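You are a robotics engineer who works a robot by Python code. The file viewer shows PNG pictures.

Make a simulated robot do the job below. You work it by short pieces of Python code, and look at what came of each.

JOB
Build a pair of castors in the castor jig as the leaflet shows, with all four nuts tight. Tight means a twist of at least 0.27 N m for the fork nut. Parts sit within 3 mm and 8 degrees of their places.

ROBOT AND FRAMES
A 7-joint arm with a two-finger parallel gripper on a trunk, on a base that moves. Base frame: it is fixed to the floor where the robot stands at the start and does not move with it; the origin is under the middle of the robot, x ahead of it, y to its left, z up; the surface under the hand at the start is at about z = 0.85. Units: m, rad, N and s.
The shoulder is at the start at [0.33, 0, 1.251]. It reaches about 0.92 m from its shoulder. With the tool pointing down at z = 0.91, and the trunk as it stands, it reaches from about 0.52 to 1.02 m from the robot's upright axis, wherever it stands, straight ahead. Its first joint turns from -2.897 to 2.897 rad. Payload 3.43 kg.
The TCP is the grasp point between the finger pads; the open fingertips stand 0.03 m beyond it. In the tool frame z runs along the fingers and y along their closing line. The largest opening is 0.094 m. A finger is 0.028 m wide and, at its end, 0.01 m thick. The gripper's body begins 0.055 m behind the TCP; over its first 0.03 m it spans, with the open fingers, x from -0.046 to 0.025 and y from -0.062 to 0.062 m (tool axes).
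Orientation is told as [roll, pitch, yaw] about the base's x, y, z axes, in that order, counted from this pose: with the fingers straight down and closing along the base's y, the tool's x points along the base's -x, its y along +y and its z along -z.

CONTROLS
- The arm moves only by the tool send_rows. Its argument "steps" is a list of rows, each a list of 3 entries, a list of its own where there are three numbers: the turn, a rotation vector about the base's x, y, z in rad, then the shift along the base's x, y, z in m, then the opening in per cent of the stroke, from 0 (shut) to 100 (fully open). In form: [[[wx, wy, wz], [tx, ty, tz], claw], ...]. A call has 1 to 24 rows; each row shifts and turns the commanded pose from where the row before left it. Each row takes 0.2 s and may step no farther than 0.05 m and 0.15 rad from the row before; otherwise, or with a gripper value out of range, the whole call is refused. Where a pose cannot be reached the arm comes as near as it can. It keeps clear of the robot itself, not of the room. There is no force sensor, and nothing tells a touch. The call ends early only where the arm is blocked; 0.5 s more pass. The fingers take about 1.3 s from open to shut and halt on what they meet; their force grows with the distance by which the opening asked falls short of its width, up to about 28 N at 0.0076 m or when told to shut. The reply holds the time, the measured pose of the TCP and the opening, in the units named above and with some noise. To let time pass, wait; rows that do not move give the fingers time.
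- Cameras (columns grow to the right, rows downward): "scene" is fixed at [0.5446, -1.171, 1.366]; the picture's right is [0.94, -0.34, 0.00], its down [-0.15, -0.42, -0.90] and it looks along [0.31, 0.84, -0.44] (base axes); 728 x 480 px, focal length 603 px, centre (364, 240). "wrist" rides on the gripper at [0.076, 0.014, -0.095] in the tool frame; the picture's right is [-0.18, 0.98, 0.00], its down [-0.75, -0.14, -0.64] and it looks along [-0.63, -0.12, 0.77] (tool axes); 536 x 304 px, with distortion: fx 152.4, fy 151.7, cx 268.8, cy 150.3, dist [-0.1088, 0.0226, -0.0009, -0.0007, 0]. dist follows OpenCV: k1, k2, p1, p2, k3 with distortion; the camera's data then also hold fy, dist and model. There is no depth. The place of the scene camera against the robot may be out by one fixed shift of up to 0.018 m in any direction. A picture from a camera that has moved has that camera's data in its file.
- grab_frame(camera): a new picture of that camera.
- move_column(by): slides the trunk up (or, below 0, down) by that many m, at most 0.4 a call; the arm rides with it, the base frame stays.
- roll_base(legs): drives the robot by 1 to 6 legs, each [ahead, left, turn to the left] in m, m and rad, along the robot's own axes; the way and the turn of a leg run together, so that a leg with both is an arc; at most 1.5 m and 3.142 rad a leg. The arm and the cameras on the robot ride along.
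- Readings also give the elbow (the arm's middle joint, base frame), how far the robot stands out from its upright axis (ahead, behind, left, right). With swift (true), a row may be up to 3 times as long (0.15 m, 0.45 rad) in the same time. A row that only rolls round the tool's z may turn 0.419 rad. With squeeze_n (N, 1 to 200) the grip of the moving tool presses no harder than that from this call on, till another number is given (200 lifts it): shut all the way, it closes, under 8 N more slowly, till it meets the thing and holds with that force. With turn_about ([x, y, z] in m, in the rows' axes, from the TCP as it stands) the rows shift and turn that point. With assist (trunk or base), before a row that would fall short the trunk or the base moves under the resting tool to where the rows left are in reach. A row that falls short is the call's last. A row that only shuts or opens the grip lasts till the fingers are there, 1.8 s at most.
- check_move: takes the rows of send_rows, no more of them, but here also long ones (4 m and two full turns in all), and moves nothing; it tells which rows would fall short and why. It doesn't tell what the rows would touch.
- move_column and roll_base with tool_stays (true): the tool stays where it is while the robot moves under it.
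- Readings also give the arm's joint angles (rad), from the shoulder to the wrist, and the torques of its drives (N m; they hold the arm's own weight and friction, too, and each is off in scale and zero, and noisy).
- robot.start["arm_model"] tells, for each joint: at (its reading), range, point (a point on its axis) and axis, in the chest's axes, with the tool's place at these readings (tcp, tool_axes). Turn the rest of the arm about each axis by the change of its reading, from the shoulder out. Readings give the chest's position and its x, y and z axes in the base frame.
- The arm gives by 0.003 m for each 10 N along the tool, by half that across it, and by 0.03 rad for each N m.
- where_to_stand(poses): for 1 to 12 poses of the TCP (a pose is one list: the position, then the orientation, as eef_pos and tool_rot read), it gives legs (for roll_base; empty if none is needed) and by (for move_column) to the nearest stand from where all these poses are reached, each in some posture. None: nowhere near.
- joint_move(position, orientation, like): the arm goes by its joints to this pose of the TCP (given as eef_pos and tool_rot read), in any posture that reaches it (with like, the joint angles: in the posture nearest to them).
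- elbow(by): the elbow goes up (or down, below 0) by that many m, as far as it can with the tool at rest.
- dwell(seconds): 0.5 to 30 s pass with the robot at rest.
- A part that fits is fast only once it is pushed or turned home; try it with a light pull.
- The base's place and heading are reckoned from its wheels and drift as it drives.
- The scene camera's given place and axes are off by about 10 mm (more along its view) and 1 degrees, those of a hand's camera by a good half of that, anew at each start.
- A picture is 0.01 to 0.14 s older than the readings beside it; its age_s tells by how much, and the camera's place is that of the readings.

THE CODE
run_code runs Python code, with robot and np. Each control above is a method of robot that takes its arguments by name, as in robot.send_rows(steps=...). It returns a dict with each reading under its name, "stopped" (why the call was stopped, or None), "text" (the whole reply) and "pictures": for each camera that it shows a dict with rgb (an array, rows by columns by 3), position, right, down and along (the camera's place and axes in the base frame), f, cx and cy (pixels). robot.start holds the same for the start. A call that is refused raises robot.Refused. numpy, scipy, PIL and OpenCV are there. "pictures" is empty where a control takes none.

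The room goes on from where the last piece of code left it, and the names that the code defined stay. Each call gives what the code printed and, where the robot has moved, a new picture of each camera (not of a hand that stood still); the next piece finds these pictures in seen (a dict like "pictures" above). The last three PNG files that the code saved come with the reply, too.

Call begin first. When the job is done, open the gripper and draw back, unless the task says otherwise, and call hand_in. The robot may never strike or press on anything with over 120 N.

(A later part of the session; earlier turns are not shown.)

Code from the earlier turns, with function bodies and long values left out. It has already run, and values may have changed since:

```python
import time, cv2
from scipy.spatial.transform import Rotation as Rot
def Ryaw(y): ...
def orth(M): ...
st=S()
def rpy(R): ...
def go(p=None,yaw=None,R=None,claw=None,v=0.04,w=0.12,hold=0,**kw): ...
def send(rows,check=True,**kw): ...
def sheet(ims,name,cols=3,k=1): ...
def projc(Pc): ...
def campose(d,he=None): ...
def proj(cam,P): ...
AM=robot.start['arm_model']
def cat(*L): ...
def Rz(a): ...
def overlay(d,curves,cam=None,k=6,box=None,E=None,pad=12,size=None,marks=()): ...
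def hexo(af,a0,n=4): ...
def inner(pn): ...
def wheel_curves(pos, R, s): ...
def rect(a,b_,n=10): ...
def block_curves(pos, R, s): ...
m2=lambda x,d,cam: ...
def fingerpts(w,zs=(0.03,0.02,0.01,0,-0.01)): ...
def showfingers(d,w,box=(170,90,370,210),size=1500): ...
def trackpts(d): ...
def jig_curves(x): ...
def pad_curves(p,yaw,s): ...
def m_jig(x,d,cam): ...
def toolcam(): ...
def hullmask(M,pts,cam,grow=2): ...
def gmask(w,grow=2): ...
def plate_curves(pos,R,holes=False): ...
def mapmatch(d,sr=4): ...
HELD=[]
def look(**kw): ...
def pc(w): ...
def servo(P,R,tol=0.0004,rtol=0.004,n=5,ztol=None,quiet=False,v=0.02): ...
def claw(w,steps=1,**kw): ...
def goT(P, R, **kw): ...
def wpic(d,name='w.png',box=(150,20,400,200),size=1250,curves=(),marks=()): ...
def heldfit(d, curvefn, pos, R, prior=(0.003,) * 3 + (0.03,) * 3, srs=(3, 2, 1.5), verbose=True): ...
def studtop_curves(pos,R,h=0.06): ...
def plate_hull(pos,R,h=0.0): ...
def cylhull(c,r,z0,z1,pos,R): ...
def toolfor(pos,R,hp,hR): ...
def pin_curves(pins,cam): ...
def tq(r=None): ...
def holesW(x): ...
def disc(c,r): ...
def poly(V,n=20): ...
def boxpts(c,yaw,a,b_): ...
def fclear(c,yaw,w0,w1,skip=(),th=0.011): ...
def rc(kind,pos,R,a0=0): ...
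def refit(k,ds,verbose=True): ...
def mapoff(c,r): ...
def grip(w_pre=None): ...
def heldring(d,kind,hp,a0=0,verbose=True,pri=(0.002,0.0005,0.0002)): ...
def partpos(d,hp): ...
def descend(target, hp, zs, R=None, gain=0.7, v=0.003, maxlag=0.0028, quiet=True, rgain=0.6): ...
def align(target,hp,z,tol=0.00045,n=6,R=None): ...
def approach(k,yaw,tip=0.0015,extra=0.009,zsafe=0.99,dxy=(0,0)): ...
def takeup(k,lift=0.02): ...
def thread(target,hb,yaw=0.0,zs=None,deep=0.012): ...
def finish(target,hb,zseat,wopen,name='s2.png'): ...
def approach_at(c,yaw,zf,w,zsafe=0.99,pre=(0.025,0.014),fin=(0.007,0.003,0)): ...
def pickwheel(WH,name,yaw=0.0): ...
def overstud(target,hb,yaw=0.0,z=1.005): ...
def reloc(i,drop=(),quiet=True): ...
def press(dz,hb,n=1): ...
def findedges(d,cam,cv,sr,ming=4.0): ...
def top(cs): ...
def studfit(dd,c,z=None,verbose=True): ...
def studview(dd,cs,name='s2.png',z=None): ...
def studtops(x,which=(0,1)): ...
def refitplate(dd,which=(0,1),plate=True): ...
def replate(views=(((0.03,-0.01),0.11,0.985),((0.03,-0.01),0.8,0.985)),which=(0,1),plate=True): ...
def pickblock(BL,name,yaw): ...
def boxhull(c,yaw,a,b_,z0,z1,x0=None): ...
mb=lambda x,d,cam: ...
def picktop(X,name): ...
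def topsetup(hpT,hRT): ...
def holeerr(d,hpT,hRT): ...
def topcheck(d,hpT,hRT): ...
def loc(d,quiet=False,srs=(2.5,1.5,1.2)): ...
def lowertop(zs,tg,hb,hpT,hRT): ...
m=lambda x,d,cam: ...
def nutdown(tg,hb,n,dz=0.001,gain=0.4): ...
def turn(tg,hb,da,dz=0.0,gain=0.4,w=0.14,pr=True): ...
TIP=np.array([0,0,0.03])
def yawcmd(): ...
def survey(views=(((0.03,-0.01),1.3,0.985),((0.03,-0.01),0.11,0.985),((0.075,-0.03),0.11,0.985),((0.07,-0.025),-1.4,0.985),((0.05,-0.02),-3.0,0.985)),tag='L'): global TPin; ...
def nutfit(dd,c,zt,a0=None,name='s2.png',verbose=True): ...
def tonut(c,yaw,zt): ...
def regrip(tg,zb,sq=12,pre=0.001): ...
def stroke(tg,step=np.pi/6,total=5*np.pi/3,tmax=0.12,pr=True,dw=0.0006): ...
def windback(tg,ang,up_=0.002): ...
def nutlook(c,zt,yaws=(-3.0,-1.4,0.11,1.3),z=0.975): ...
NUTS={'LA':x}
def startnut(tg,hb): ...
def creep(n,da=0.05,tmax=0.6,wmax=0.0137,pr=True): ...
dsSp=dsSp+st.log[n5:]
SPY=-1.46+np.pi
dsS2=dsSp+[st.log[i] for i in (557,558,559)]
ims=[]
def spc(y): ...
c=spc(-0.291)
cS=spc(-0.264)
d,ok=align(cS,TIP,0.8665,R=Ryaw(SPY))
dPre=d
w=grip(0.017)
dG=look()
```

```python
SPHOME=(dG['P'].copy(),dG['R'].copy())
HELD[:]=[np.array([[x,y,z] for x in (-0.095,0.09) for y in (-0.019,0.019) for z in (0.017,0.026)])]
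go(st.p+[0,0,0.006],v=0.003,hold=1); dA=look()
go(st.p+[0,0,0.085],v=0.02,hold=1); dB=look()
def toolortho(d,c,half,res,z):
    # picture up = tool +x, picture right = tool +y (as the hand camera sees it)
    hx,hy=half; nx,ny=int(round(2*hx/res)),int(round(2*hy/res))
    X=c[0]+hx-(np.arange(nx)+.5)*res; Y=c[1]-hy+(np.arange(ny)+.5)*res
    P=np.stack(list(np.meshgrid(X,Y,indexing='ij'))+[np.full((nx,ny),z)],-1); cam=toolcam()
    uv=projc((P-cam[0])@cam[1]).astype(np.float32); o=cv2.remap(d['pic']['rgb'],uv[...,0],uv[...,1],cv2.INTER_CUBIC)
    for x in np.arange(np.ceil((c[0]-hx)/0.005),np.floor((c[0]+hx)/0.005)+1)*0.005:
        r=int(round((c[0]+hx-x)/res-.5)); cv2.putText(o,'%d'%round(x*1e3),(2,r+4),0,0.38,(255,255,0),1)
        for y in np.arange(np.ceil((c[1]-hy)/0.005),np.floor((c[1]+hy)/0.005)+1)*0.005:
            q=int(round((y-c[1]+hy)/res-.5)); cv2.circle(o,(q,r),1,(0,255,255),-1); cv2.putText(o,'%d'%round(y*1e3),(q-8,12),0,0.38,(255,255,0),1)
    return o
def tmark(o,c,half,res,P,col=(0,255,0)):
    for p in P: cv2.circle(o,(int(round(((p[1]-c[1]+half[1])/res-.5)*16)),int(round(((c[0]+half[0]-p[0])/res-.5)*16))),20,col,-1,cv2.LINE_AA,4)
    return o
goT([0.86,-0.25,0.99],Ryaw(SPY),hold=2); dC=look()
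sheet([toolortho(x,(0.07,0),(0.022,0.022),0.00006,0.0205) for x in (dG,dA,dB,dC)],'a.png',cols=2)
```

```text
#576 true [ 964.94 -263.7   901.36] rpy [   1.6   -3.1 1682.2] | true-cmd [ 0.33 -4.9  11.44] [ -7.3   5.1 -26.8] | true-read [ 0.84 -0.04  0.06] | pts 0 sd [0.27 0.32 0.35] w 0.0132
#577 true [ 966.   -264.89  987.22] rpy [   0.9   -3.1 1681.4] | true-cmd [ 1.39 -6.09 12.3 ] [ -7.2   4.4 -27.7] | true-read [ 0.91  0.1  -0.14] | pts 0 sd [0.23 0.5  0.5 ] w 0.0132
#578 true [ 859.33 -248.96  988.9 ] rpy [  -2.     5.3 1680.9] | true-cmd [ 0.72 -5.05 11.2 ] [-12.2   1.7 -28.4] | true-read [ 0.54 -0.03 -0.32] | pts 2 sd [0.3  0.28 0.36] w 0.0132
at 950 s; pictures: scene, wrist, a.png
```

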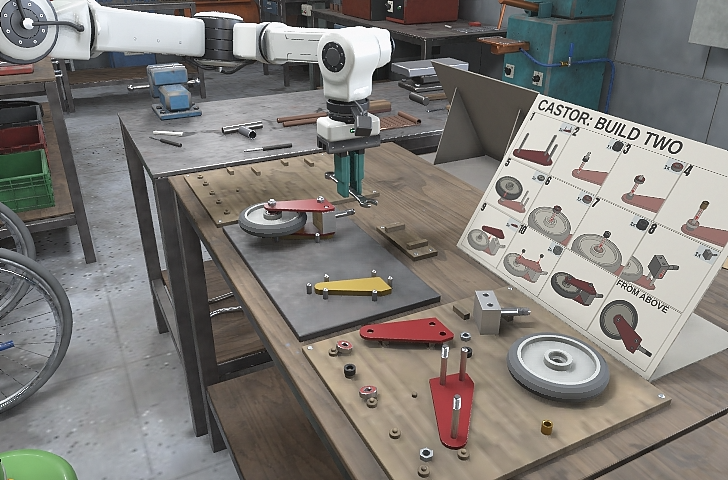

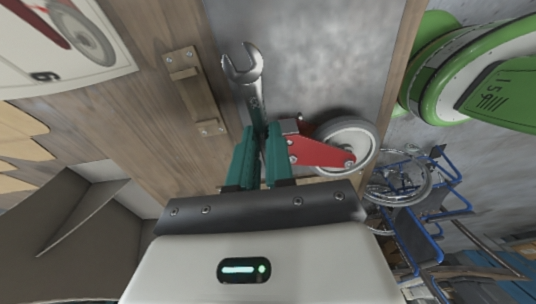

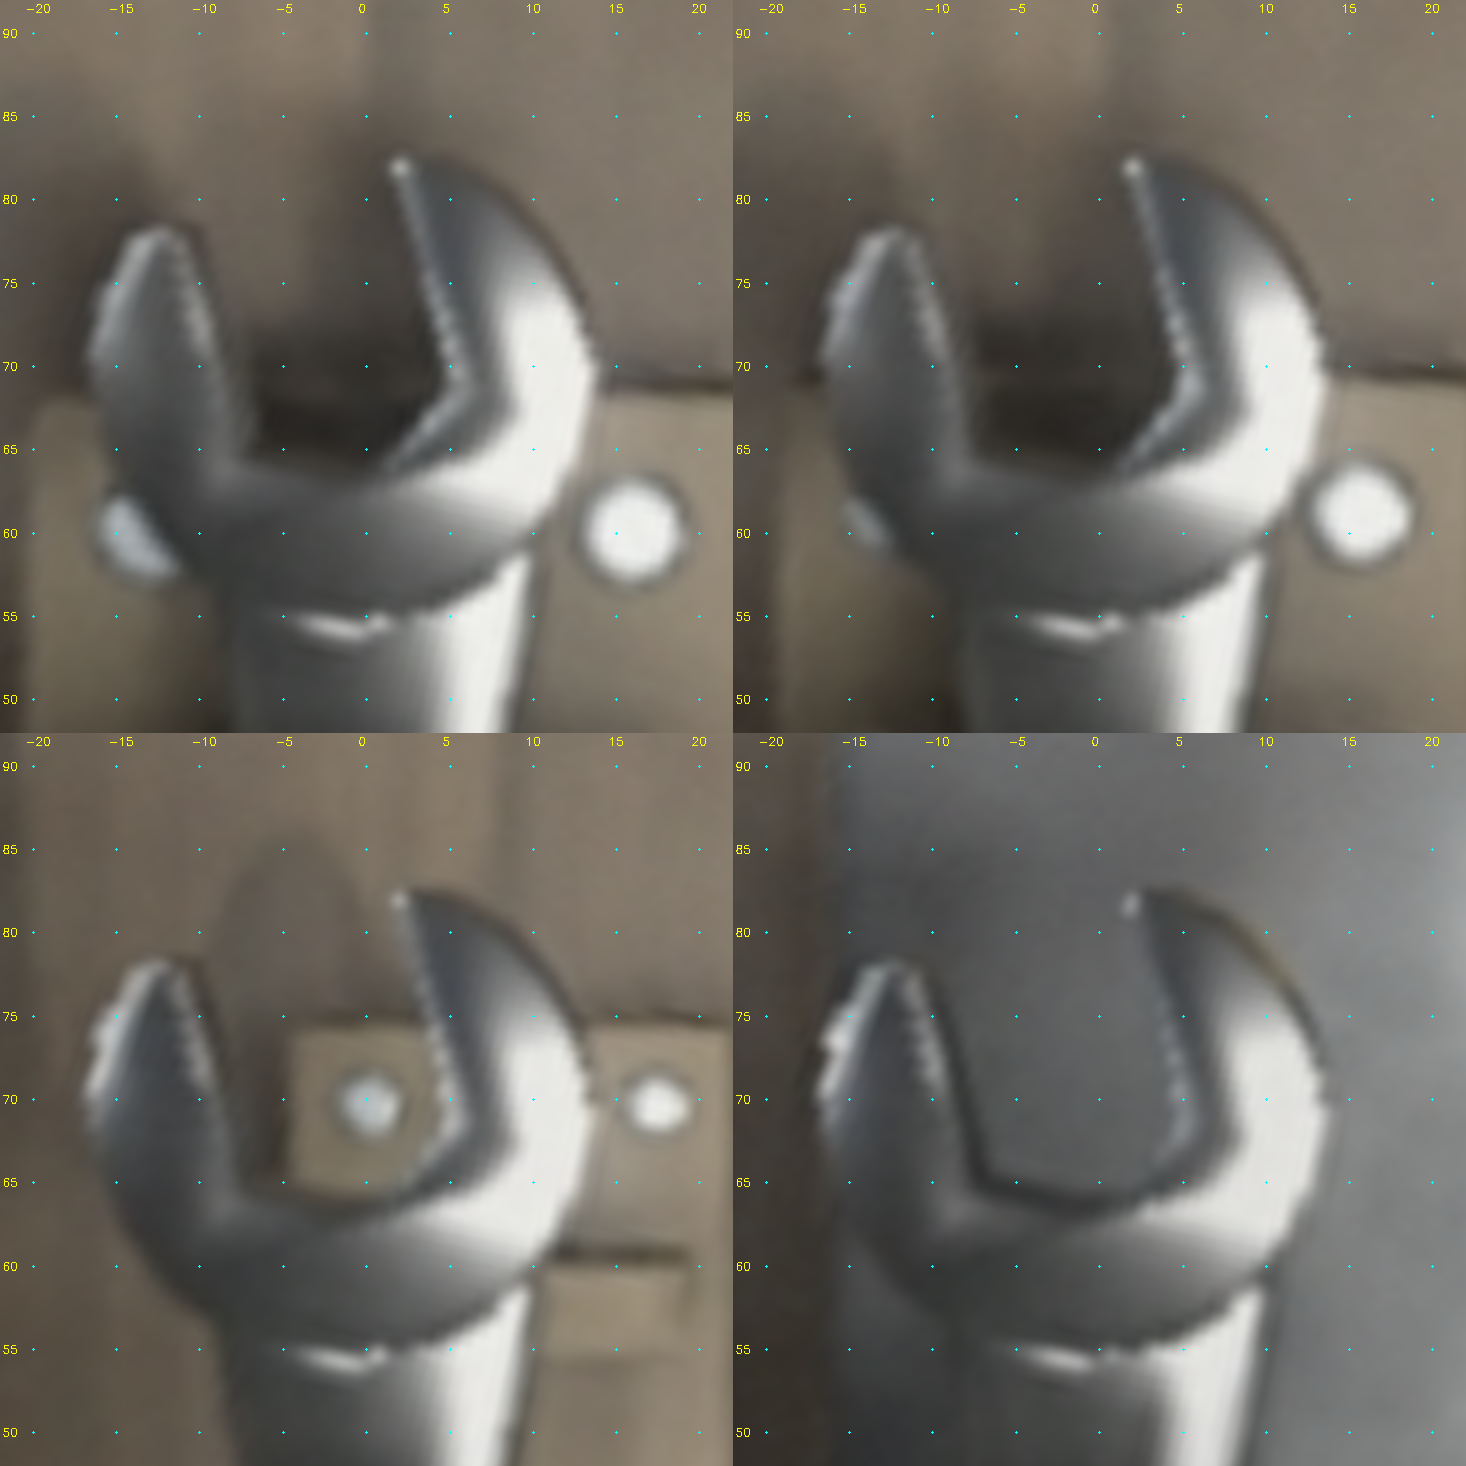

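```python
JAW=np.array([0.0712,-0.0024,0.0214]); JA=0.26
def jdir(psi): return np.array([np.cos(psi+np.pi+JA),np.sin(psi+np.pi+JA)])
def jawpic(d,nut,half=(0.028,0.022),c=(0.078,0),res=0.00007):
    # tool-frame top view at the height of the nut's top, with the expected nut and the jaw faces
    Pn=np.c_[hexo(0.013,nut[3],4)[0]+np.array(nut[:2]),np.full(24,nut[2])]; Pt=(Pn-d['P'])@d['R']
    z=Pt[:,2].mean(); o=toolortho(d,c,half,res,z); tmark(o,c,half,res,Pt)
    u=np.array([np.cos(JA),-np.sin(JA)]); n=np.array([np.sin(JA),np.cos(JA)]); cam=toolcam()[0]
    J=np.array([np.r_[JAW[:2]+s*0.0066*n+t*u,JAW[2]-0.0028] for s in (1,-1) for t in np.linspace(-0.004,0.01,5)])
    J=cam+(J-cam)*((z-cam[2])/(J[:,2:]-cam[2])); tmark(o,c,half,res,J,(0,128,255))
    cv2.putText(o,'#%d'%d['id'],(30,34),0,0.6,(255,255,0),1); return o
print(NUTS)
nB=np.array(NUTS['LB'][:4]); psi=nB[3]%(np.pi/3)+np.pi/6-JA; print(psi)
R=Ryaw(psi); tg=nB[:2]-0.021*jdir(psi)
P=np.r_[tg,0.965]-R@JAW; print(P)
goT(P,R,hold=2); d=look(); d0=d
d,ok=descend(tg,JAW,[0.948,0.938],R=R,gain=0.9,v=0.008,rgain=0.9)
sheet([jawpic(x,nB) for x in (d0,d)],'a.png',cols=2)
```

```text
{'LA': array([ 0.739 , -0.169 ,  0.9311,  0.2323,  0.0065]), 'LB': array([ 0.8268, -0.1845,  0.9307, -0.2952,  0.0064])}
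1.0155835601903143
[ 0.8684 -0.1026  0.9864]
#579 true [ 870.41 -101.24  984.9 ] rpy [  11.1    1.4 1012.3] | true-cmd [ 2.7  -3.71  9.71] [ -7.7  12.  -31.6] | true-read [ 0.31 -0.21 -0.35] | pts 18 sd [0.18 0.2  0.24] w 0.0132
  z 948.9 (aim 948.0) err [0.04 0.29] rpy [  -2.   -2. 1014.] tq [17.39 -9.52  1.65 -0.81 -0.09 -0.01] w 0.0132
  z 938.8 (aim 938.0) err [-1.52 -2.08] rpy [  -2.   -1. 1014.] tq [16.77 -9.12  1.38 -0.75  0.03  0.05] w 0.0132
at 954 s; pictures: scene, wrist, a.png
```

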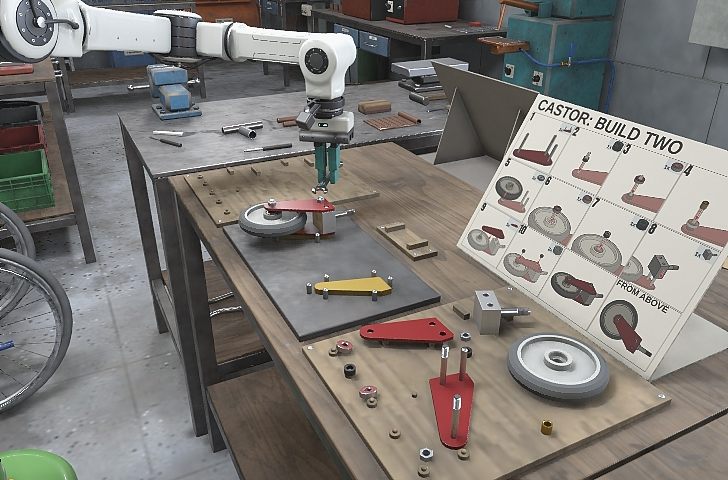

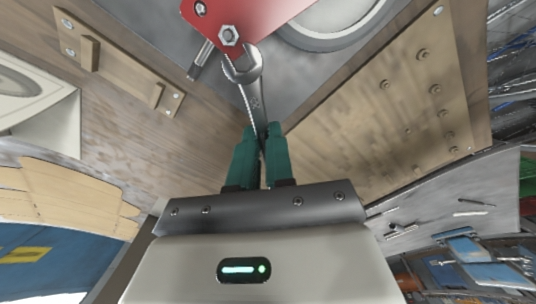

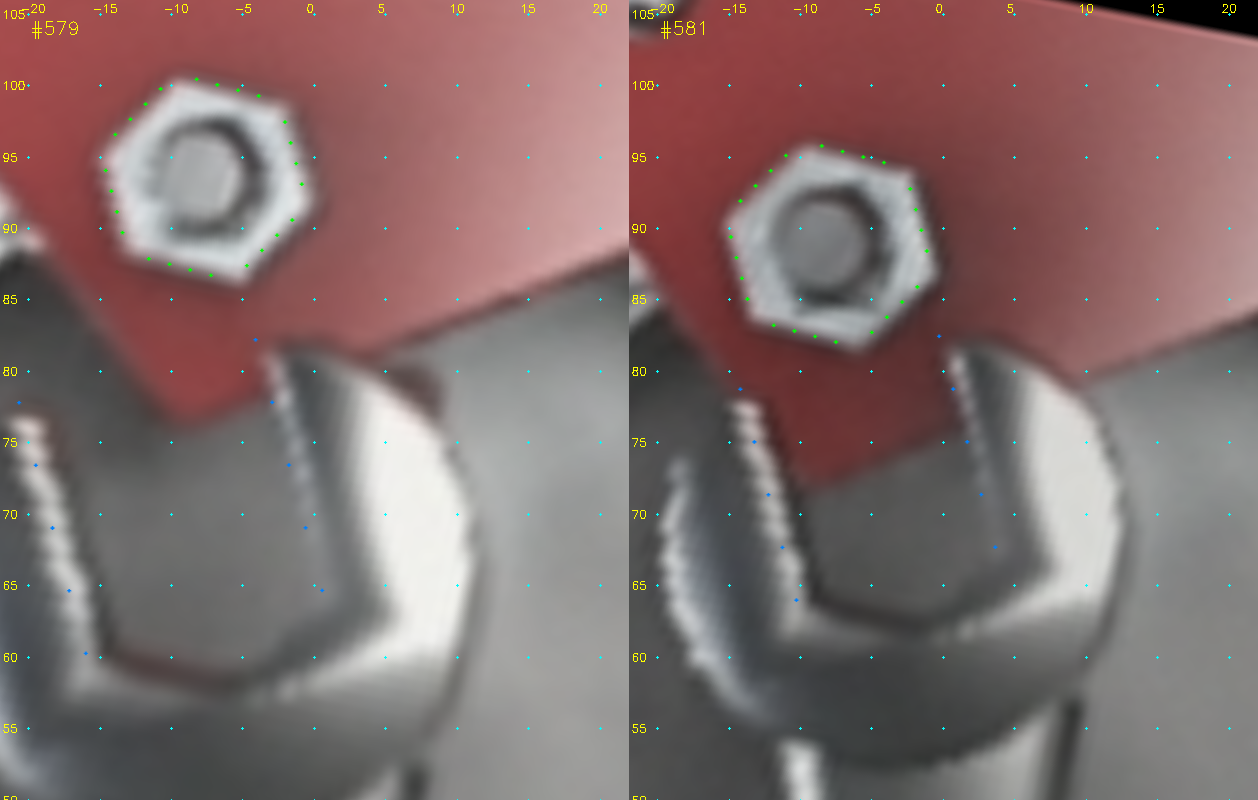

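```python
JAW=np.array([0.0712,-0.0021,0.0214])
def slide(nut,psi,offs,z,gain=0.7,R=None):
    R=Ryaw(psi); u=jdir(psi); n=np.array([-u[1],u[0]]); d=st.log[-1]; out=[]
    for o in offs:
        p=partpos(d,JAW); e=np.array(nut[:2])-o*u-p[:2]; ez=z-p[2]
        er=Rot.from_matrix(R@d['R'].T).as_rotvec(); er[np.abs(er)<np.array([0.005,0.005,0.008])]=0
        go(st.p+np.r_[(e@u)*u*0.9+gain*(e@n)*n,0.6*ez],R=Rot.from_rotvec(0.5*er).as_matrix()@st.R,v=0.003,hold=1); d=look(quiet=True); p=partpos(d,JAW); e=np.array(nut[:2])-p[:2]; out.append(d)
        print('  off %.1f (aim %.1f) side %.2f z %.1f rpy %s tq %s w %.4f'%(e@u*1e3,o*1e3,e@n*1e3,p[2]*1e3,(rpy(d['R'])*1e3).round(0),tq()[1:],d['read']['gripper_width']))
        if e@u-o>0.0028: print('  BLOCKED?'); return out,False
    return out,True
d,ok=descend(tg,JAW,[0.933,0.9305,0.9295],R=R,gain=0.7)
o,ok=slide(nB,psi,[0.019,0.017,0.0145,0.012],0.9292)
sheet([jawpic(x,nB) for x in (o[0],o[-1])],'a.png',cols=2)
```

```text
z 933.1 (aim 933.0) err [-0.06 -0.17] rpy [  -2.   -0. 1014.] tq [16.66 -9.17  1.42 -0.74  0.06  0.03] w 0.0132
  z 931.6 (aim 930.5) err [-0.   -0.17] rpy [  -3.   -1. 1013.] tq [16.84 -9.14  1.66 -0.74  0.06  0.  ] w 0.0132
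  z 928.8 (aim 929.5) err [-0.82 -0.43] rpy [  -3.   -1. 1013.] tq [17.03 -9.18  1.88 -0.74  0.05 -0.02] w 0.0132
  off 19.6 (aim 19.0) side 0.66 z 928.7 rpy [  -3.   -1. 1013.] tq [17.46 -9.28  1.72 -0.77  0.    0.03] w 0.0132
  off 17.6 (aim 17.0) side -0.23 z 929.4 rpy [  -4.   -1. 1013.] tq [17.29 -9.44  2.01 -0.78 -0.06 -0.03] w 0.0132
  off 15.0 (aim 14.5) side 0.84 z 929.2 rpy [  -4.   -1. 1014.] tq [17.17 -9.33  1.98 -0.77 -0.1  -0.05] w 0.0132
  off 12.8 (aim 12.0) side 0.36 z 928.6 rpy [  -4.   -1. 1015.] tq [16.44 -9.04  1.99 -0.83 -0.13  0.01] w 0.0132
at 959 s; pictures: scene, wrist, a.png
```

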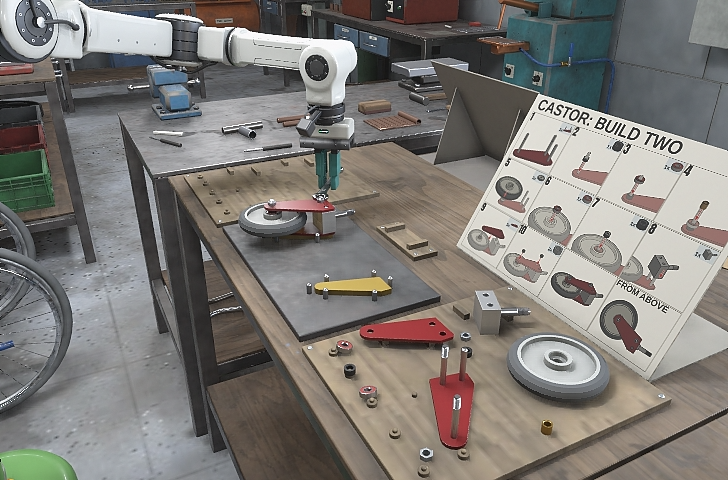

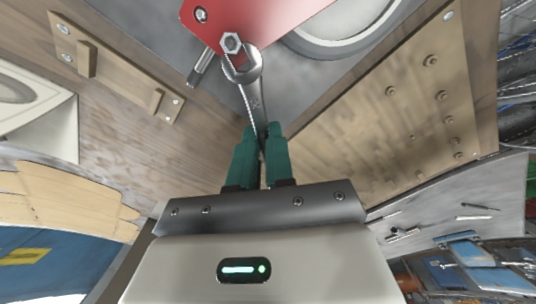

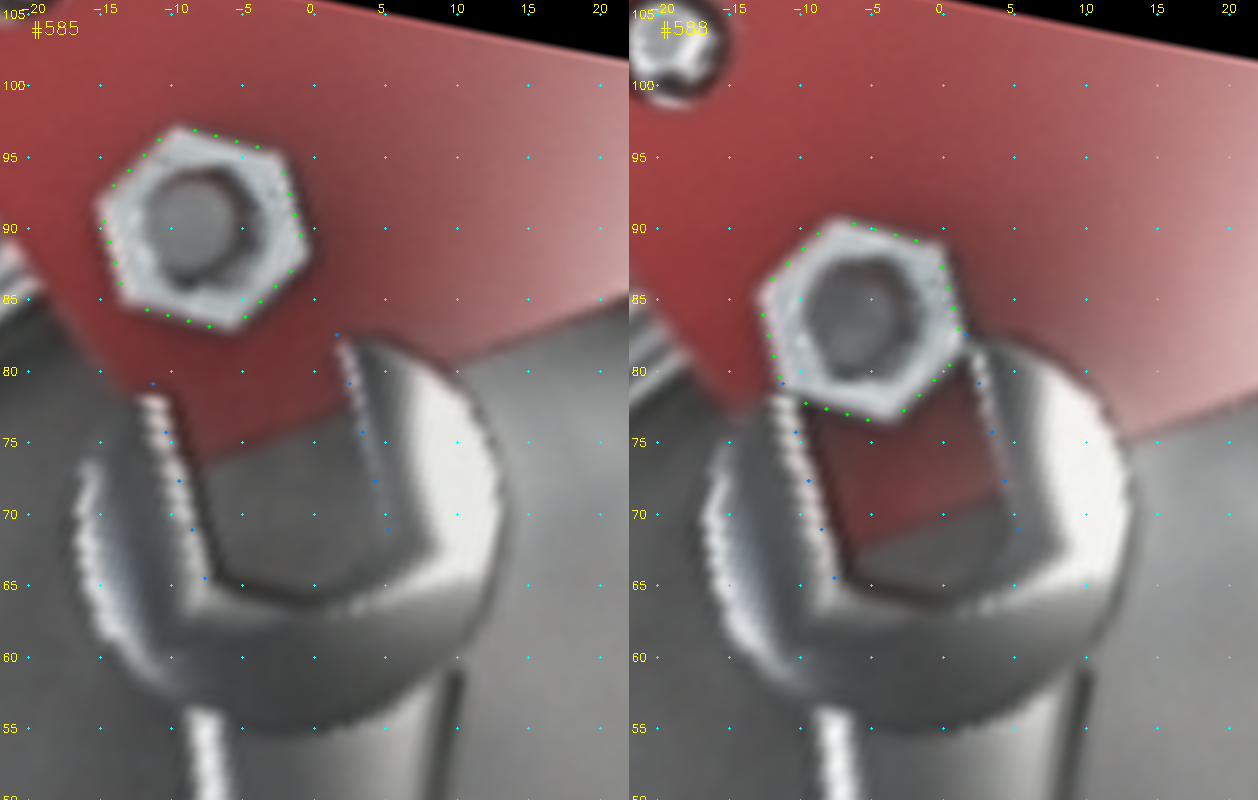

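```python
o,ok=slide(nB,psi,[0.010,0.008,0.0055,0.003,0.001,0.0005],0.9288)
sheet([jawpic(x,nB) for x in (o[min(1,len(o)-1)],o[-1])],'a.png',cols=2)
```

```text
off 10.0 (aim 10.0) side 0.25 z 929.2 rpy [  -3.   -1. 1009.] tq [16.92 -9.54  2.01 -0.71  0.11 -0.02] w 0.0132
  off 8.1 (aim 8.0) side 0.37 z 929.5 rpy [  -3.   -1. 1011.] tq [16.7  -9.21  1.75 -0.72  0.17 -0.04] w 0.0132
  off 5.9 (aim 5.5) side 0.27 z 928.9 rpy [  -1.    0. 1009.] tq [16.98 -9.44  1.44 -0.76  0.5  -0.18] w 0.0132
  off 3.2 (aim 3.0) side -0.04 z 928.9 rpy [  -1.   -0. 1008.] tq [ 17.01 -10.06   1.    -0.73   0.45  -0.11] w 0.0132
  off 1.3 (aim 1.0) side -0.08 z 928.8 rpy [  -2.   -2. 1007.] tq [16.64 -9.91  1.35 -0.74  0.65 -0.25] w 0.0132
  off -0.0 (aim 0.5) side -0.32 z 928.6 rpy [  -1.   -2. 1005.] tq [ 17.33 -10.21   1.4   -0.68   0.83  -0.28] w 0.0132
at 962 s; pictures: scene, wrist, a.png
```

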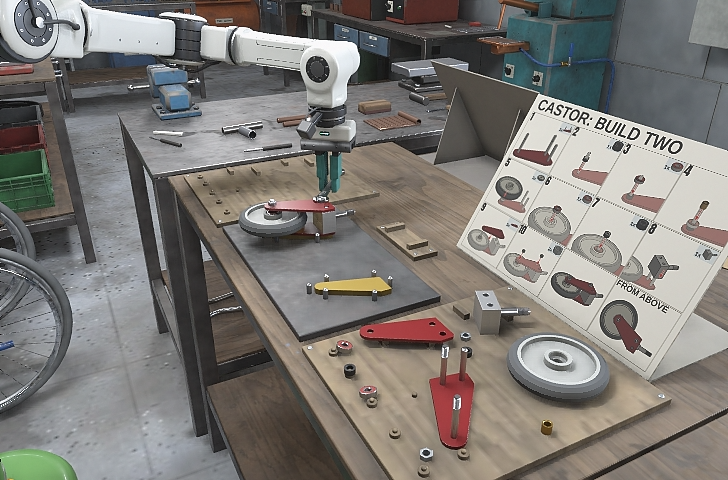

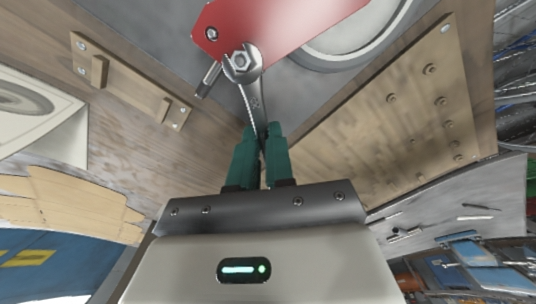

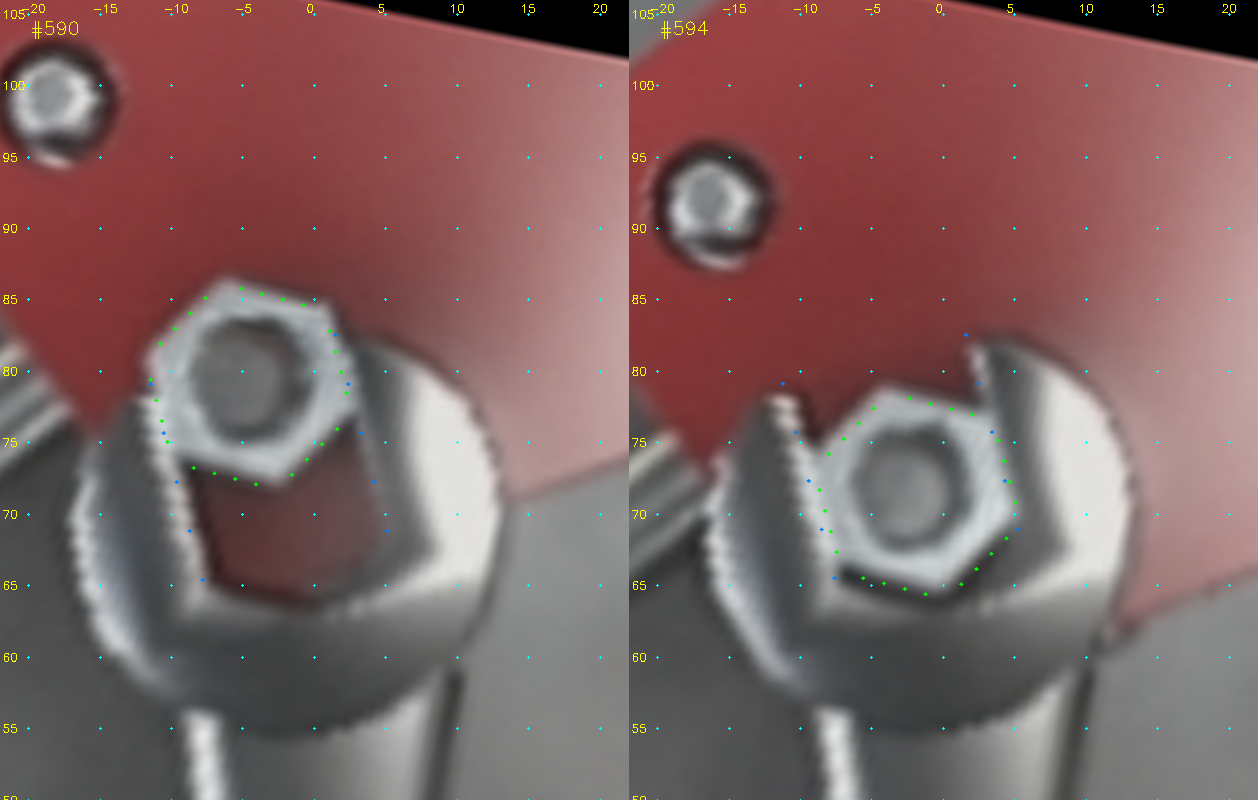

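```python
def jac(rd):
    q=rd['joint angles']; C=orth(np.array(rd['chest axes']).T); ch=np.array(rd['chest position']); R=np.eye(3); t=np.zeros(3); A=[];Pp=[]
    for i in range(7):
        a=np.array(AM['axis'][i]); a/=np.linalg.norm(a); p=np.array(AM['point'][i])
        A.append(C@R@a); Pp.append(ch+C@(R@p+t)); Ri=Rot.from_rotvec(a*(q[i]-AM['at'][i])).as_matrix(); t=t+R@(p-Ri@p); R=R@Ri
    return np.array(A),np.array(Pp),ch+C@(R@np.array(AM['tcp'])+t),C@R@orth(np.array(AM['tool_axes']).T)
# gravity baseline of joints 5 and 6 from all logged views (robust fit)
def gfeat(rd):
    A,Pp,T,Rt=jac(rd); z=np.array([0,0,1.]); f=lambda i,v:A[i]@np.cross(v,z)
    return [1,f(4,Pp[6]-Pp[4]),f(4,Rt[:,0]),f(4,Rt[:,1]),f(4,Rt[:,2]),f(4,A[5])],[1,f(5,Rt[:,0]),f(5,Rt[:,1]),f(5,Rt[:,2])]
L_=[d['read'] for d in st.log[60:586] if 'joint torques' in d['read']]
F5=np.array([gfeat(r)[0] for r in L_]); F6=np.array([gfeat(r)[1] for r in L_]); TT=np.array([r['joint torques'] for r in L_])
def rfit(F,y):
    w=np.ones(len(y))
    for i in range(10):
        x=np.linalg.solve(F.T@(F*w[:,None])+1e-3*np.eye(F.shape[1]),F.T@(w*y)); r=y-F@x; w=1/(1+(r/0.08)**2)
    print(x.round(3),'mad',np.median(np.abs(r)).round(3)); return x
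G5=rfit(F5,TT[:,4]); G6=rfit(F6,TT[:,5]); print('tq7 median',np.median(TT[:,6]))
def wrench(rd,hp=None):
    hp=JAW if hp is None else hp
    A,Pp,T,Rt=jac(rd); p=T+Rt@hp; f5,f6=gfeat(rd); t=np.array(rd['joint torques'])[4:]-[np.dot(f5,G5),np.dot(f6,G6),0.0]
    M=np.array([[A[i]@np.cross(p-Pp[i],[1,0,0]),A[i]@np.cross(p-Pp[i],[0,1,0]),A[i][2]] for i in (4,5,6)])
    x=np.linalg.solve(M,t); return x[:2],-x[2]   # force the jaws put on the nut, clockwise twist
for d in st.log[584:]:
    F,M=wrench(d['read']); print(d['id'],F.round(2),round(M,3),d['read']['joint torques'][0])
```

```text
[ 0.612 -0.047  0.016  0.006 -1.901  1.337] mad 0.051
[ 0.003  0.002 -0.019 -0.136] mad 0.057
tq7 median 0.02
584 [ 0.11 -0.07] -0.011 1.05
585 [-0.15 -0.03] 0.022 0.55
586 [-0.39  0.1 ] -0.058 0.17
587 [-0.49  0.25] -0.089 0.96
588 [-0.77  0.15] -0.042 1.04
589 [ 0.37 -0.17] 0.009 0.11
590 [ 0.55 -0.37] 0.007 0.97
591 [ 1.54 -1.45] -0.033 1.63
592 [ 1.44 -1.23] 0.023 1.36
593 [ 2.07 -1.85] -0.056 1.57
594 [ 2.84 -2.2 ] -0.026 1.7
at 962 s; pictures: none, as the robot has not moved
```

```python
def spstep(da,z=0.9288,push=0.5,c=0.00016,pr=True,vis=True):
    d=st.log[-1]; F,M=wrench(st.last); psi=rpy(d['R'])[2]; u=jdir(psi)
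    e=push*u-F; e=e*max(0,1-0.4/max(np.linalg.norm(e),1e-6)); sh=np.clip(c*e,-0.0005,0.0005)
    v=-(d['R']@JAW); dv=Rz(-da)@v-v; dz=np.clip(0.4*(z-partpos(d,JAW)[2]),-0.0005,0.0005)
    send([[[0,0,-da],[dv[0]+sh[0],dv[1]+sh[1],dz],st.claw]],check=False); d=look(quiet=True); F,M=wrench(st.last); p=partpos(d,JAW)
    if pr: print('  yaw %.3f (lag %.3f) twist %.2f F %s tq7 %.2f jaw %s w %.4f'%(rpy(d['R'])[2],d['roff'][2],M,F.round(1),tq()[6],(p*1e3).round(1),d['read']['gripper_width']))
    return M,F,d
for i in range(3): M,F,d=spstep(0)
dStart=d
for i in range(10):
    M,F,d=spstep(0.025)
    if M>0.48 or np.linalg.norm(F)>5 or d['read']['gripper_width']>0.0145: break
sheet([jawpic(x,nB) for x in (dStart,d)],'a.png',cols=2)
```

```text
yaw 1.005 (lag -0.044) twist 0.02 F [ 2.8 -2.4] tq7 -0.24 jaw [ 827.2 -184.6  928.7] w 0.0132
  yaw 1.005 (lag -0.043) twist 0.04 F [ 1.7 -1. ] tq7 -0.10 jaw [ 827.3 -184.5  928.7] w 0.0132
  yaw 1.015 (lag -0.034) twist -0.02 F [-0.2 -0.2] tq7 -0.01 jaw [ 827.3 -184.2  929.2] w 0.0132
  yaw 0.993 (lag -0.031) twist 0.01 F [ 0.2 -0.1] tq7 -0.01 jaw [ 827.1 -184.1  928.9] w 0.0132
  yaw 0.968 (lag -0.030) twist 0.00 F [-0.7  0.1] tq7 0.05 jaw [ 826.9 -184.4  928.7] w 0.0132
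  yaw 0.952 (lag -0.022) twist 0.19 F [0.3 0.2] tq7 0.18 jaw [ 826.6 -184.3  928.5] w 0.0132
  yaw 0.924 (lag -0.024) twist 0.31 F [ 0.7 -0.6] tq7 0.24 jaw [ 826.7 -184.   928.7] w 0.0132
  yaw 0.902 (lag -0.022) twist 0.31 F [-0.  -1.1] tq7 0.26 jaw [ 826.6 -184.1  928.6] w 0.0132
  yaw 0.872 (lag -0.027) twist 0.28 F [ 1.3 -1.6] tq7 0.14 jaw [ 826.6 -184.2  928.5] w 0.0132
  yaw 0.849 (lag -0.025) twist 0.30 F [ 1.9 -1.4] tq7 0.13 jaw [ 826.6 -184.   928.5] w 0.0132
  yaw 0.828 (lag -0.021) twist 0.22 F [ 1.4 -1.3] tq7 0.09 jaw [ 826.  -184.4  927.9] w 0.0132
  yaw 0.796 (lag -0.027) twist 0.26 F [ 1.7 -1.4] tq7 0.10 jaw [ 826.4 -184.1  928.5] w 0.0132
  yaw 0.777 (lag -0.021) twist 0.31 F [ 0.5 -0.9] tq7 0.24 jaw [ 826.6 -184.1  928.4] w 0.0132
at 968 s; pictures: scene, wrist, a.png
```

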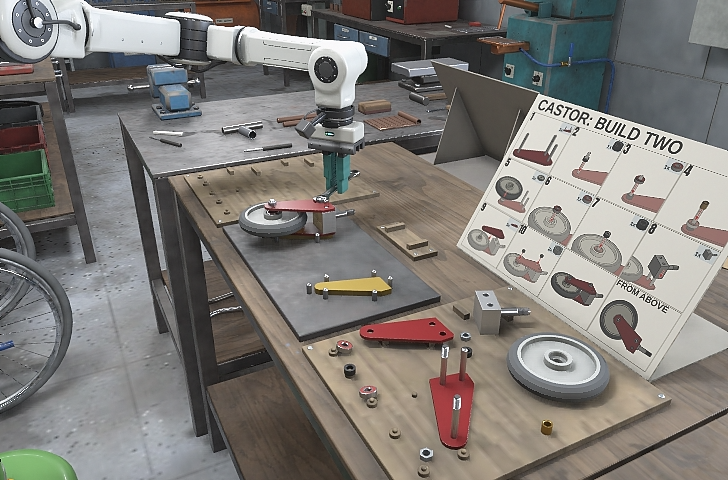

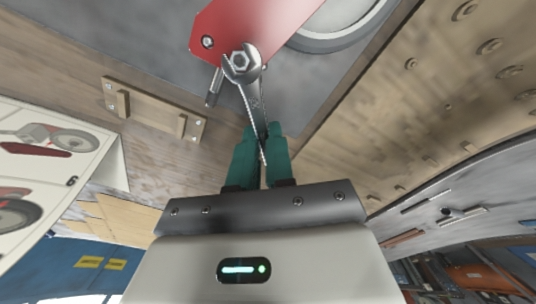

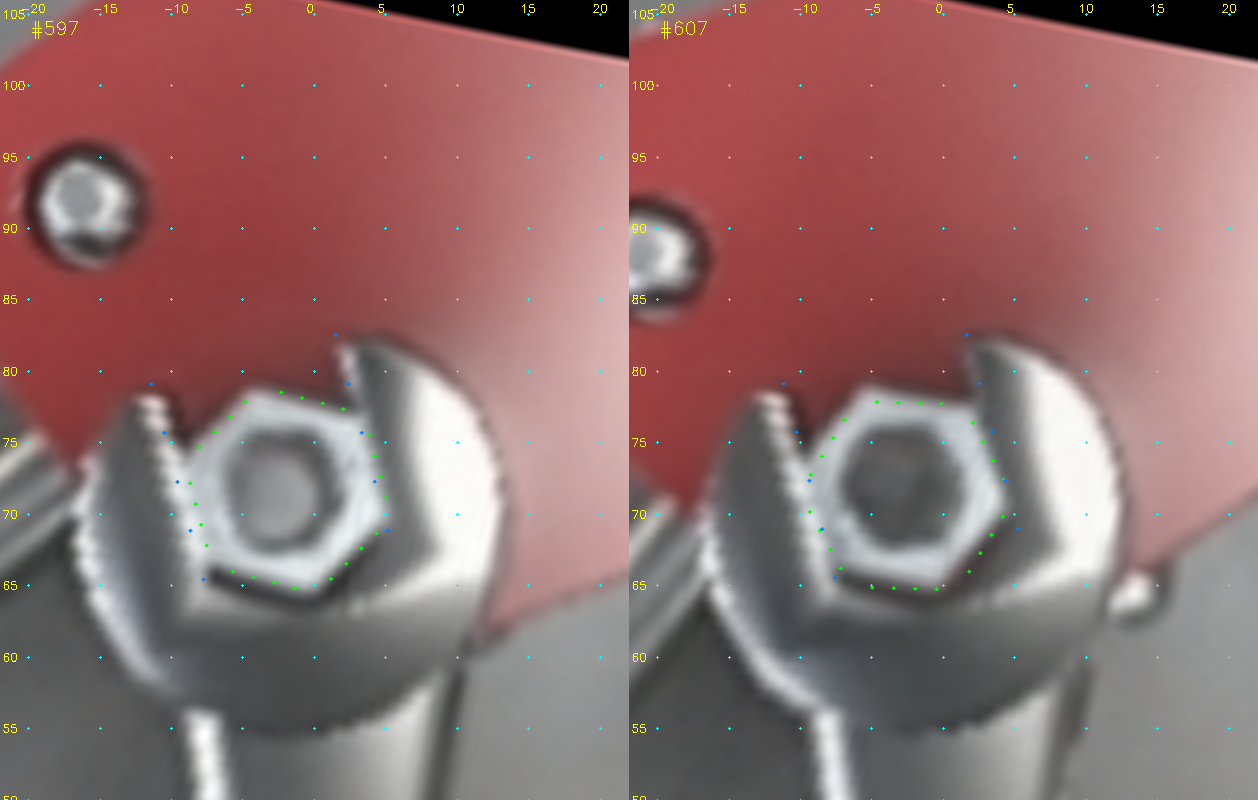

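```python
def sprun(n,da=0.05,Mt=0.47,psimin=-1.8):
    H=[]
    for i in range(n):
        M,F,d=spstep(da); H.append((rpy(d['R'])[2],M))
        m3=np.mean([h[1] for h in H[-3:]])
        if (len(H)>2 and m3>Mt) or M>Mt+0.12 or np.linalg.norm(F)>5 or d['read']['gripper_width']>0.0145 or yawcmd()<psimin: break
    return np.array(H),d
H,d=sprun(20)
sheet([jawpic(x,nB) for x in (dStart,d)],'a.png',cols=2)
```

```text
yaw 0.732 (lag -0.017) twist 0.19 F [-1.3 -1.1] tq7 0.20 jaw [ 826.1 -184.2  928.9] w 0.0132
  yaw 0.680 (lag -0.018) twist 0.29 F [-1.5 -2.7] tq7 0.21 jaw [ 826.1 -183.8  928.8] w 0.0132
  yaw 0.625 (lag -0.023) twist 0.31 F [ 0.9 -2. ] tq7 0.16 jaw [ 826.7 -183.9  928.6] w 0.0132
  yaw 0.572 (lag -0.027) twist 0.39 F [-0.8 -3.2] tq7 0.23 jaw [ 826.7 -183.8  929. ] w 0.0132
  yaw 0.522 (lag -0.027) twist 0.37 F [-0.2 -2.1] tq7 0.25 jaw [ 826.8 -183.7  928.9] w 0.0132
  yaw 0.482 (lag -0.017) twist 0.31 F [ 0.7 -0.8] tq7 0.24 jaw [ 826.8 -183.8  929.1] w 0.0132
  yaw 0.425 (lag -0.023) twist 0.33 F [ 1.2 -1.1] tq7 0.22 jaw [ 827.1 -183.6  929. ] w 0.0132
  yaw 0.383 (lag -0.015) twist 0.33 F [-1.3  0.3] tq7 0.38 jaw [ 827.1 -183.6  929. ] w 0.0132
  yaw 0.329 (lag -0.019) twist 0.33 F [-1.6  1.1] tq7 0.44 jaw [ 827.1 -183.3  929. ] w 0.0132
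  yaw 0.284 (lag -0.014) twist 0.34 F [-1.7  0.9] tq7 0.44 jaw [ 827.1 -183.3  929. ] w 0.0132
  yaw 0.227 (lag -0.022) twist 0.25 F [-1.   0.3] tq7 0.29 jaw [ 826.6 -183.2  929. ] w 0.0132
  yaw 0.176 (lag -0.023) twist 0.38 F [ 1.8 -0.3] tq7 0.33 jaw [ 827.5 -183.4  929. ] w 0.0132
  yaw 0.138 (lag -0.010) twist 0.37 F [-0.5  1.5] tq7 0.48 jaw [ 827.4 -183.3  929. ] w 0.0132
  yaw 0.082 (lag -0.016) twist 0.39 F [-1.2  0.8] tq7 0.45 jaw [ 827.5 -183.3  929. ] w 0.0132
  yaw 0.039 (lag -0.009) twist 0.35 F [-1.4  0.7] tq7 0.41 jaw [ 827.8 -182.6  929.1] w 0.0132
  yaw -0.020 (lag -0.019) twist 0.32 F [-1.2 -0.4] tq7 0.29 jaw [ 827.7 -183.4  929.1] w 0.0132
  yaw -0.067 (lag -0.015) twist 0.39 F [ 0.2 -0.4] tq7 0.36 jaw [ 828.2 -183.4  929.1] w 0.0132
  yaw -0.111 (lag -0.009) twist 0.38 F [-1.8  0.1] tq7 0.38 jaw [ 828.  -183.5  929.4] w 0.0132
  yaw -0.169 (lag -0.017) twist 0.40 F [-1.4  0.9] tq7 0.45 jaw [ 828.1 -183.4  929.1] w 0.0132
  yaw -0.209 (lag -0.008) twist 0.36 F [-1.4  0.7] tq7 0.39 jaw [ 828.3 -183.1  929. ] w 0.0132
at 979 s; pictures: scene, wrist, a.png
```

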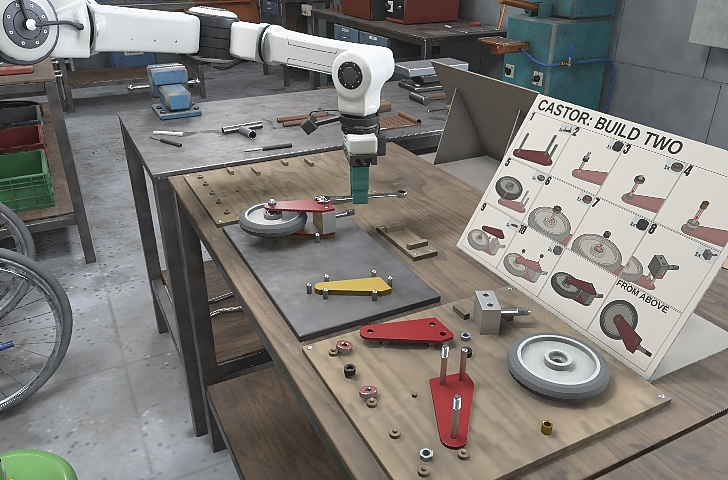

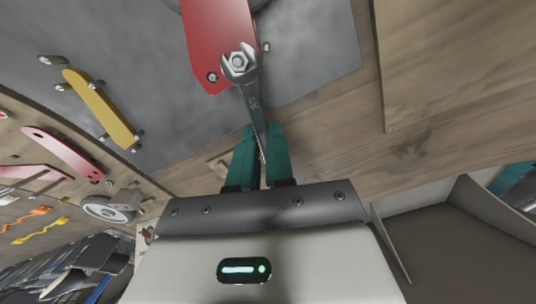

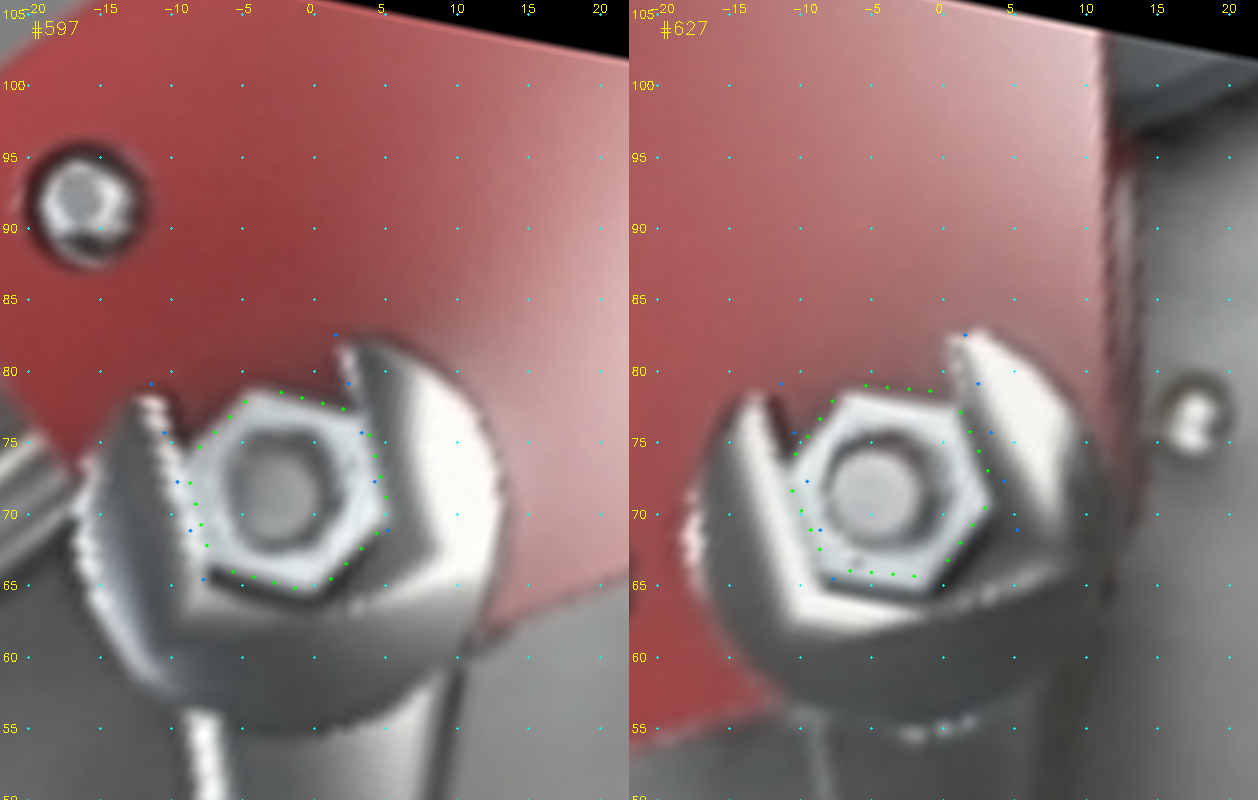

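```python
H2,d=sprun(14,Mt=0.47)
HB=np.r_[H,H2]; print(np.polyfit(HB[:,0],HB[:,1],1), np.polyval(np.polyfit(HB[:,0],HB[:,1],1),HB[-1,0]))
sheet([jawpic(x,nB) for x in (dStart,d)],'a.png',cols=2)
```

```text
yaw -0.266 (lag -0.014) twist 0.40 F [-0.7  0.1] tq7 0.39 jaw [ 828.3 -183.4  928.8] w 0.0132
  yaw -0.319 (lag -0.018) twist 0.40 F [-2.4  0.3] tq7 0.37 jaw [ 828.5 -183.6  928.7] w 0.0132
  yaw -0.357 (lag -0.005) twist 0.78 F [-3.3 -1.4] tq7 0.61 jaw [ 828.8 -183.4  929.2] w 0.0133
[-0.1859  0.3968] 0.46302661457925076
at 981 s; pictures: scene, wrist, a.png
```

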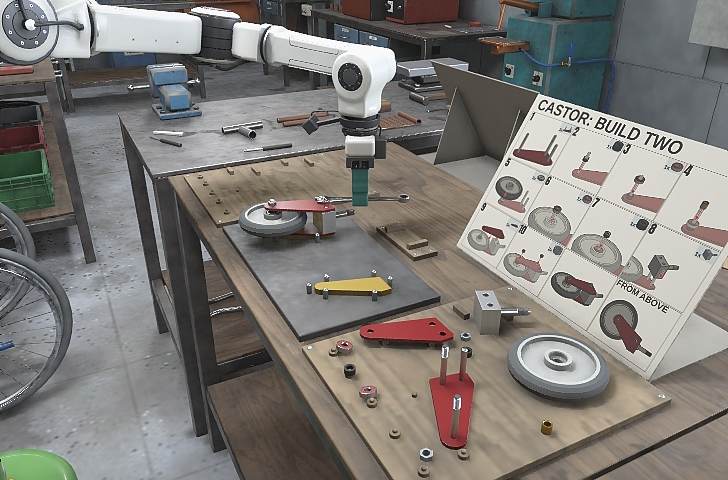

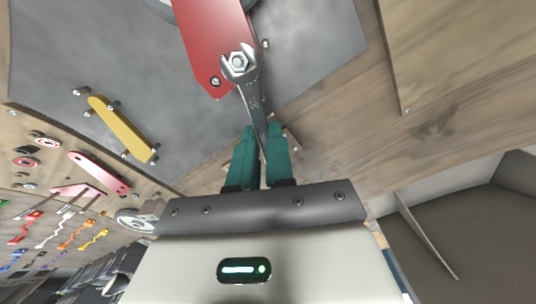

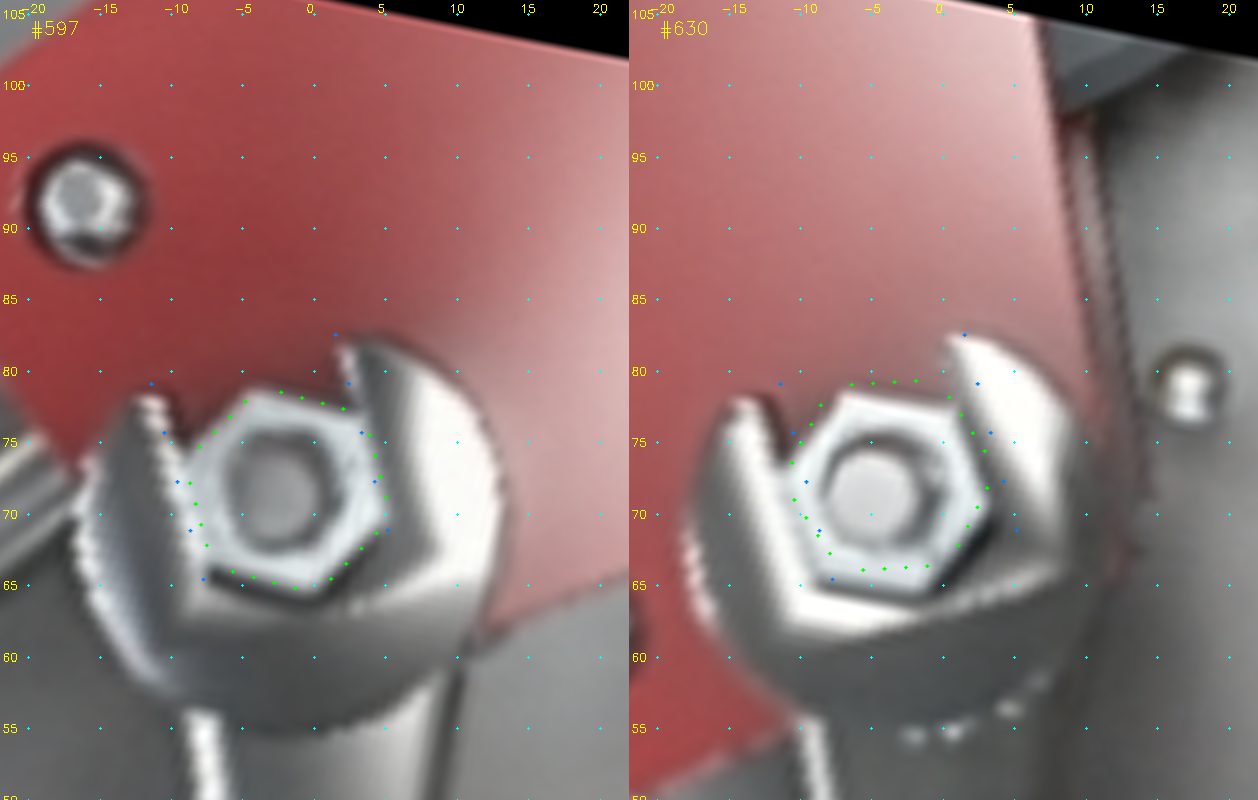

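```python
def spoff(z=0.9288):
    for i in range(8):
        M,F,d=spstep(-0.015,z=z,push=0)
        if M<0.08: break
    M,F,d=spstep(-0.012,z=z,push=0); M,F,d=spstep(0,z=z,push=0)
    u=jdir(rpy(d['R'])[2]); n=np.array([-u[1],u[0]])
    for s in (0.003,0.004,0.004,0.005,0.006):
        F,M=wrench(st.last); go(st.p+np.r_[-s*u-np.clip(0.00012*(F@n),-0.0004,0.0004)*n,0],v=0.003); d=look(quiet=True); F,M=wrench(st.last)
        print('  out: twist %.2f F %s jaw %s'%(M,F.round(1),(partpos(d,JAW)*1e3).round(1)))
        if np.linalg.norm(F)>4: print('STUCK?'); return d,False
    go(st.p+[0,0,0.012],v=0.006,hold=1); d=look(quiet=True)
    return d,True
d,ok=spoff()
sheet([jawpic(x,nB) for x in (st.log[-7],d)],'a.png',cols=2)
```

```text
yaw -0.362 (lag -0.025) twist 0.41 F [-2.2 -0.5] tq7 0.32 jaw [ 828.4 -183.8  928.7] w 0.0133
  yaw -0.353 (lag -0.031) twist 0.17 F [ 0.3 -0.1] tq7 0.17 jaw [ 828.5 -183.1  928.3] w 0.0132
  yaw -0.344 (lag -0.038) twist 0.09 F [ 0.1 -0.2] tq7 0.08 jaw [ 828.3 -184.1  928.2] w 0.0133
  yaw -0.331 (lag -0.040) twist 0.01 F [1.1 0.6] tq7 0.07 jaw [ 828.1 -184.1  927.8] w 0.0133
  yaw -0.312 (lag -0.032) twist 0.04 F [-0.2  2. ] tq7 0.18 jaw [ 828.5 -184.3  928.1] w 0.0133
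  yaw -0.309 (lag -0.029) twist 0.08 F [-1.5  0.8] tq7 0.11 jaw [ 828.7 -184.1  928.2] w 0.0133
  out: twist 0.13 F [ 5.4 -1.1] jaw [ 829.4 -183.8  928.4]
STUCK?
at 984 s; pictures: scene, wrist, a.png
```

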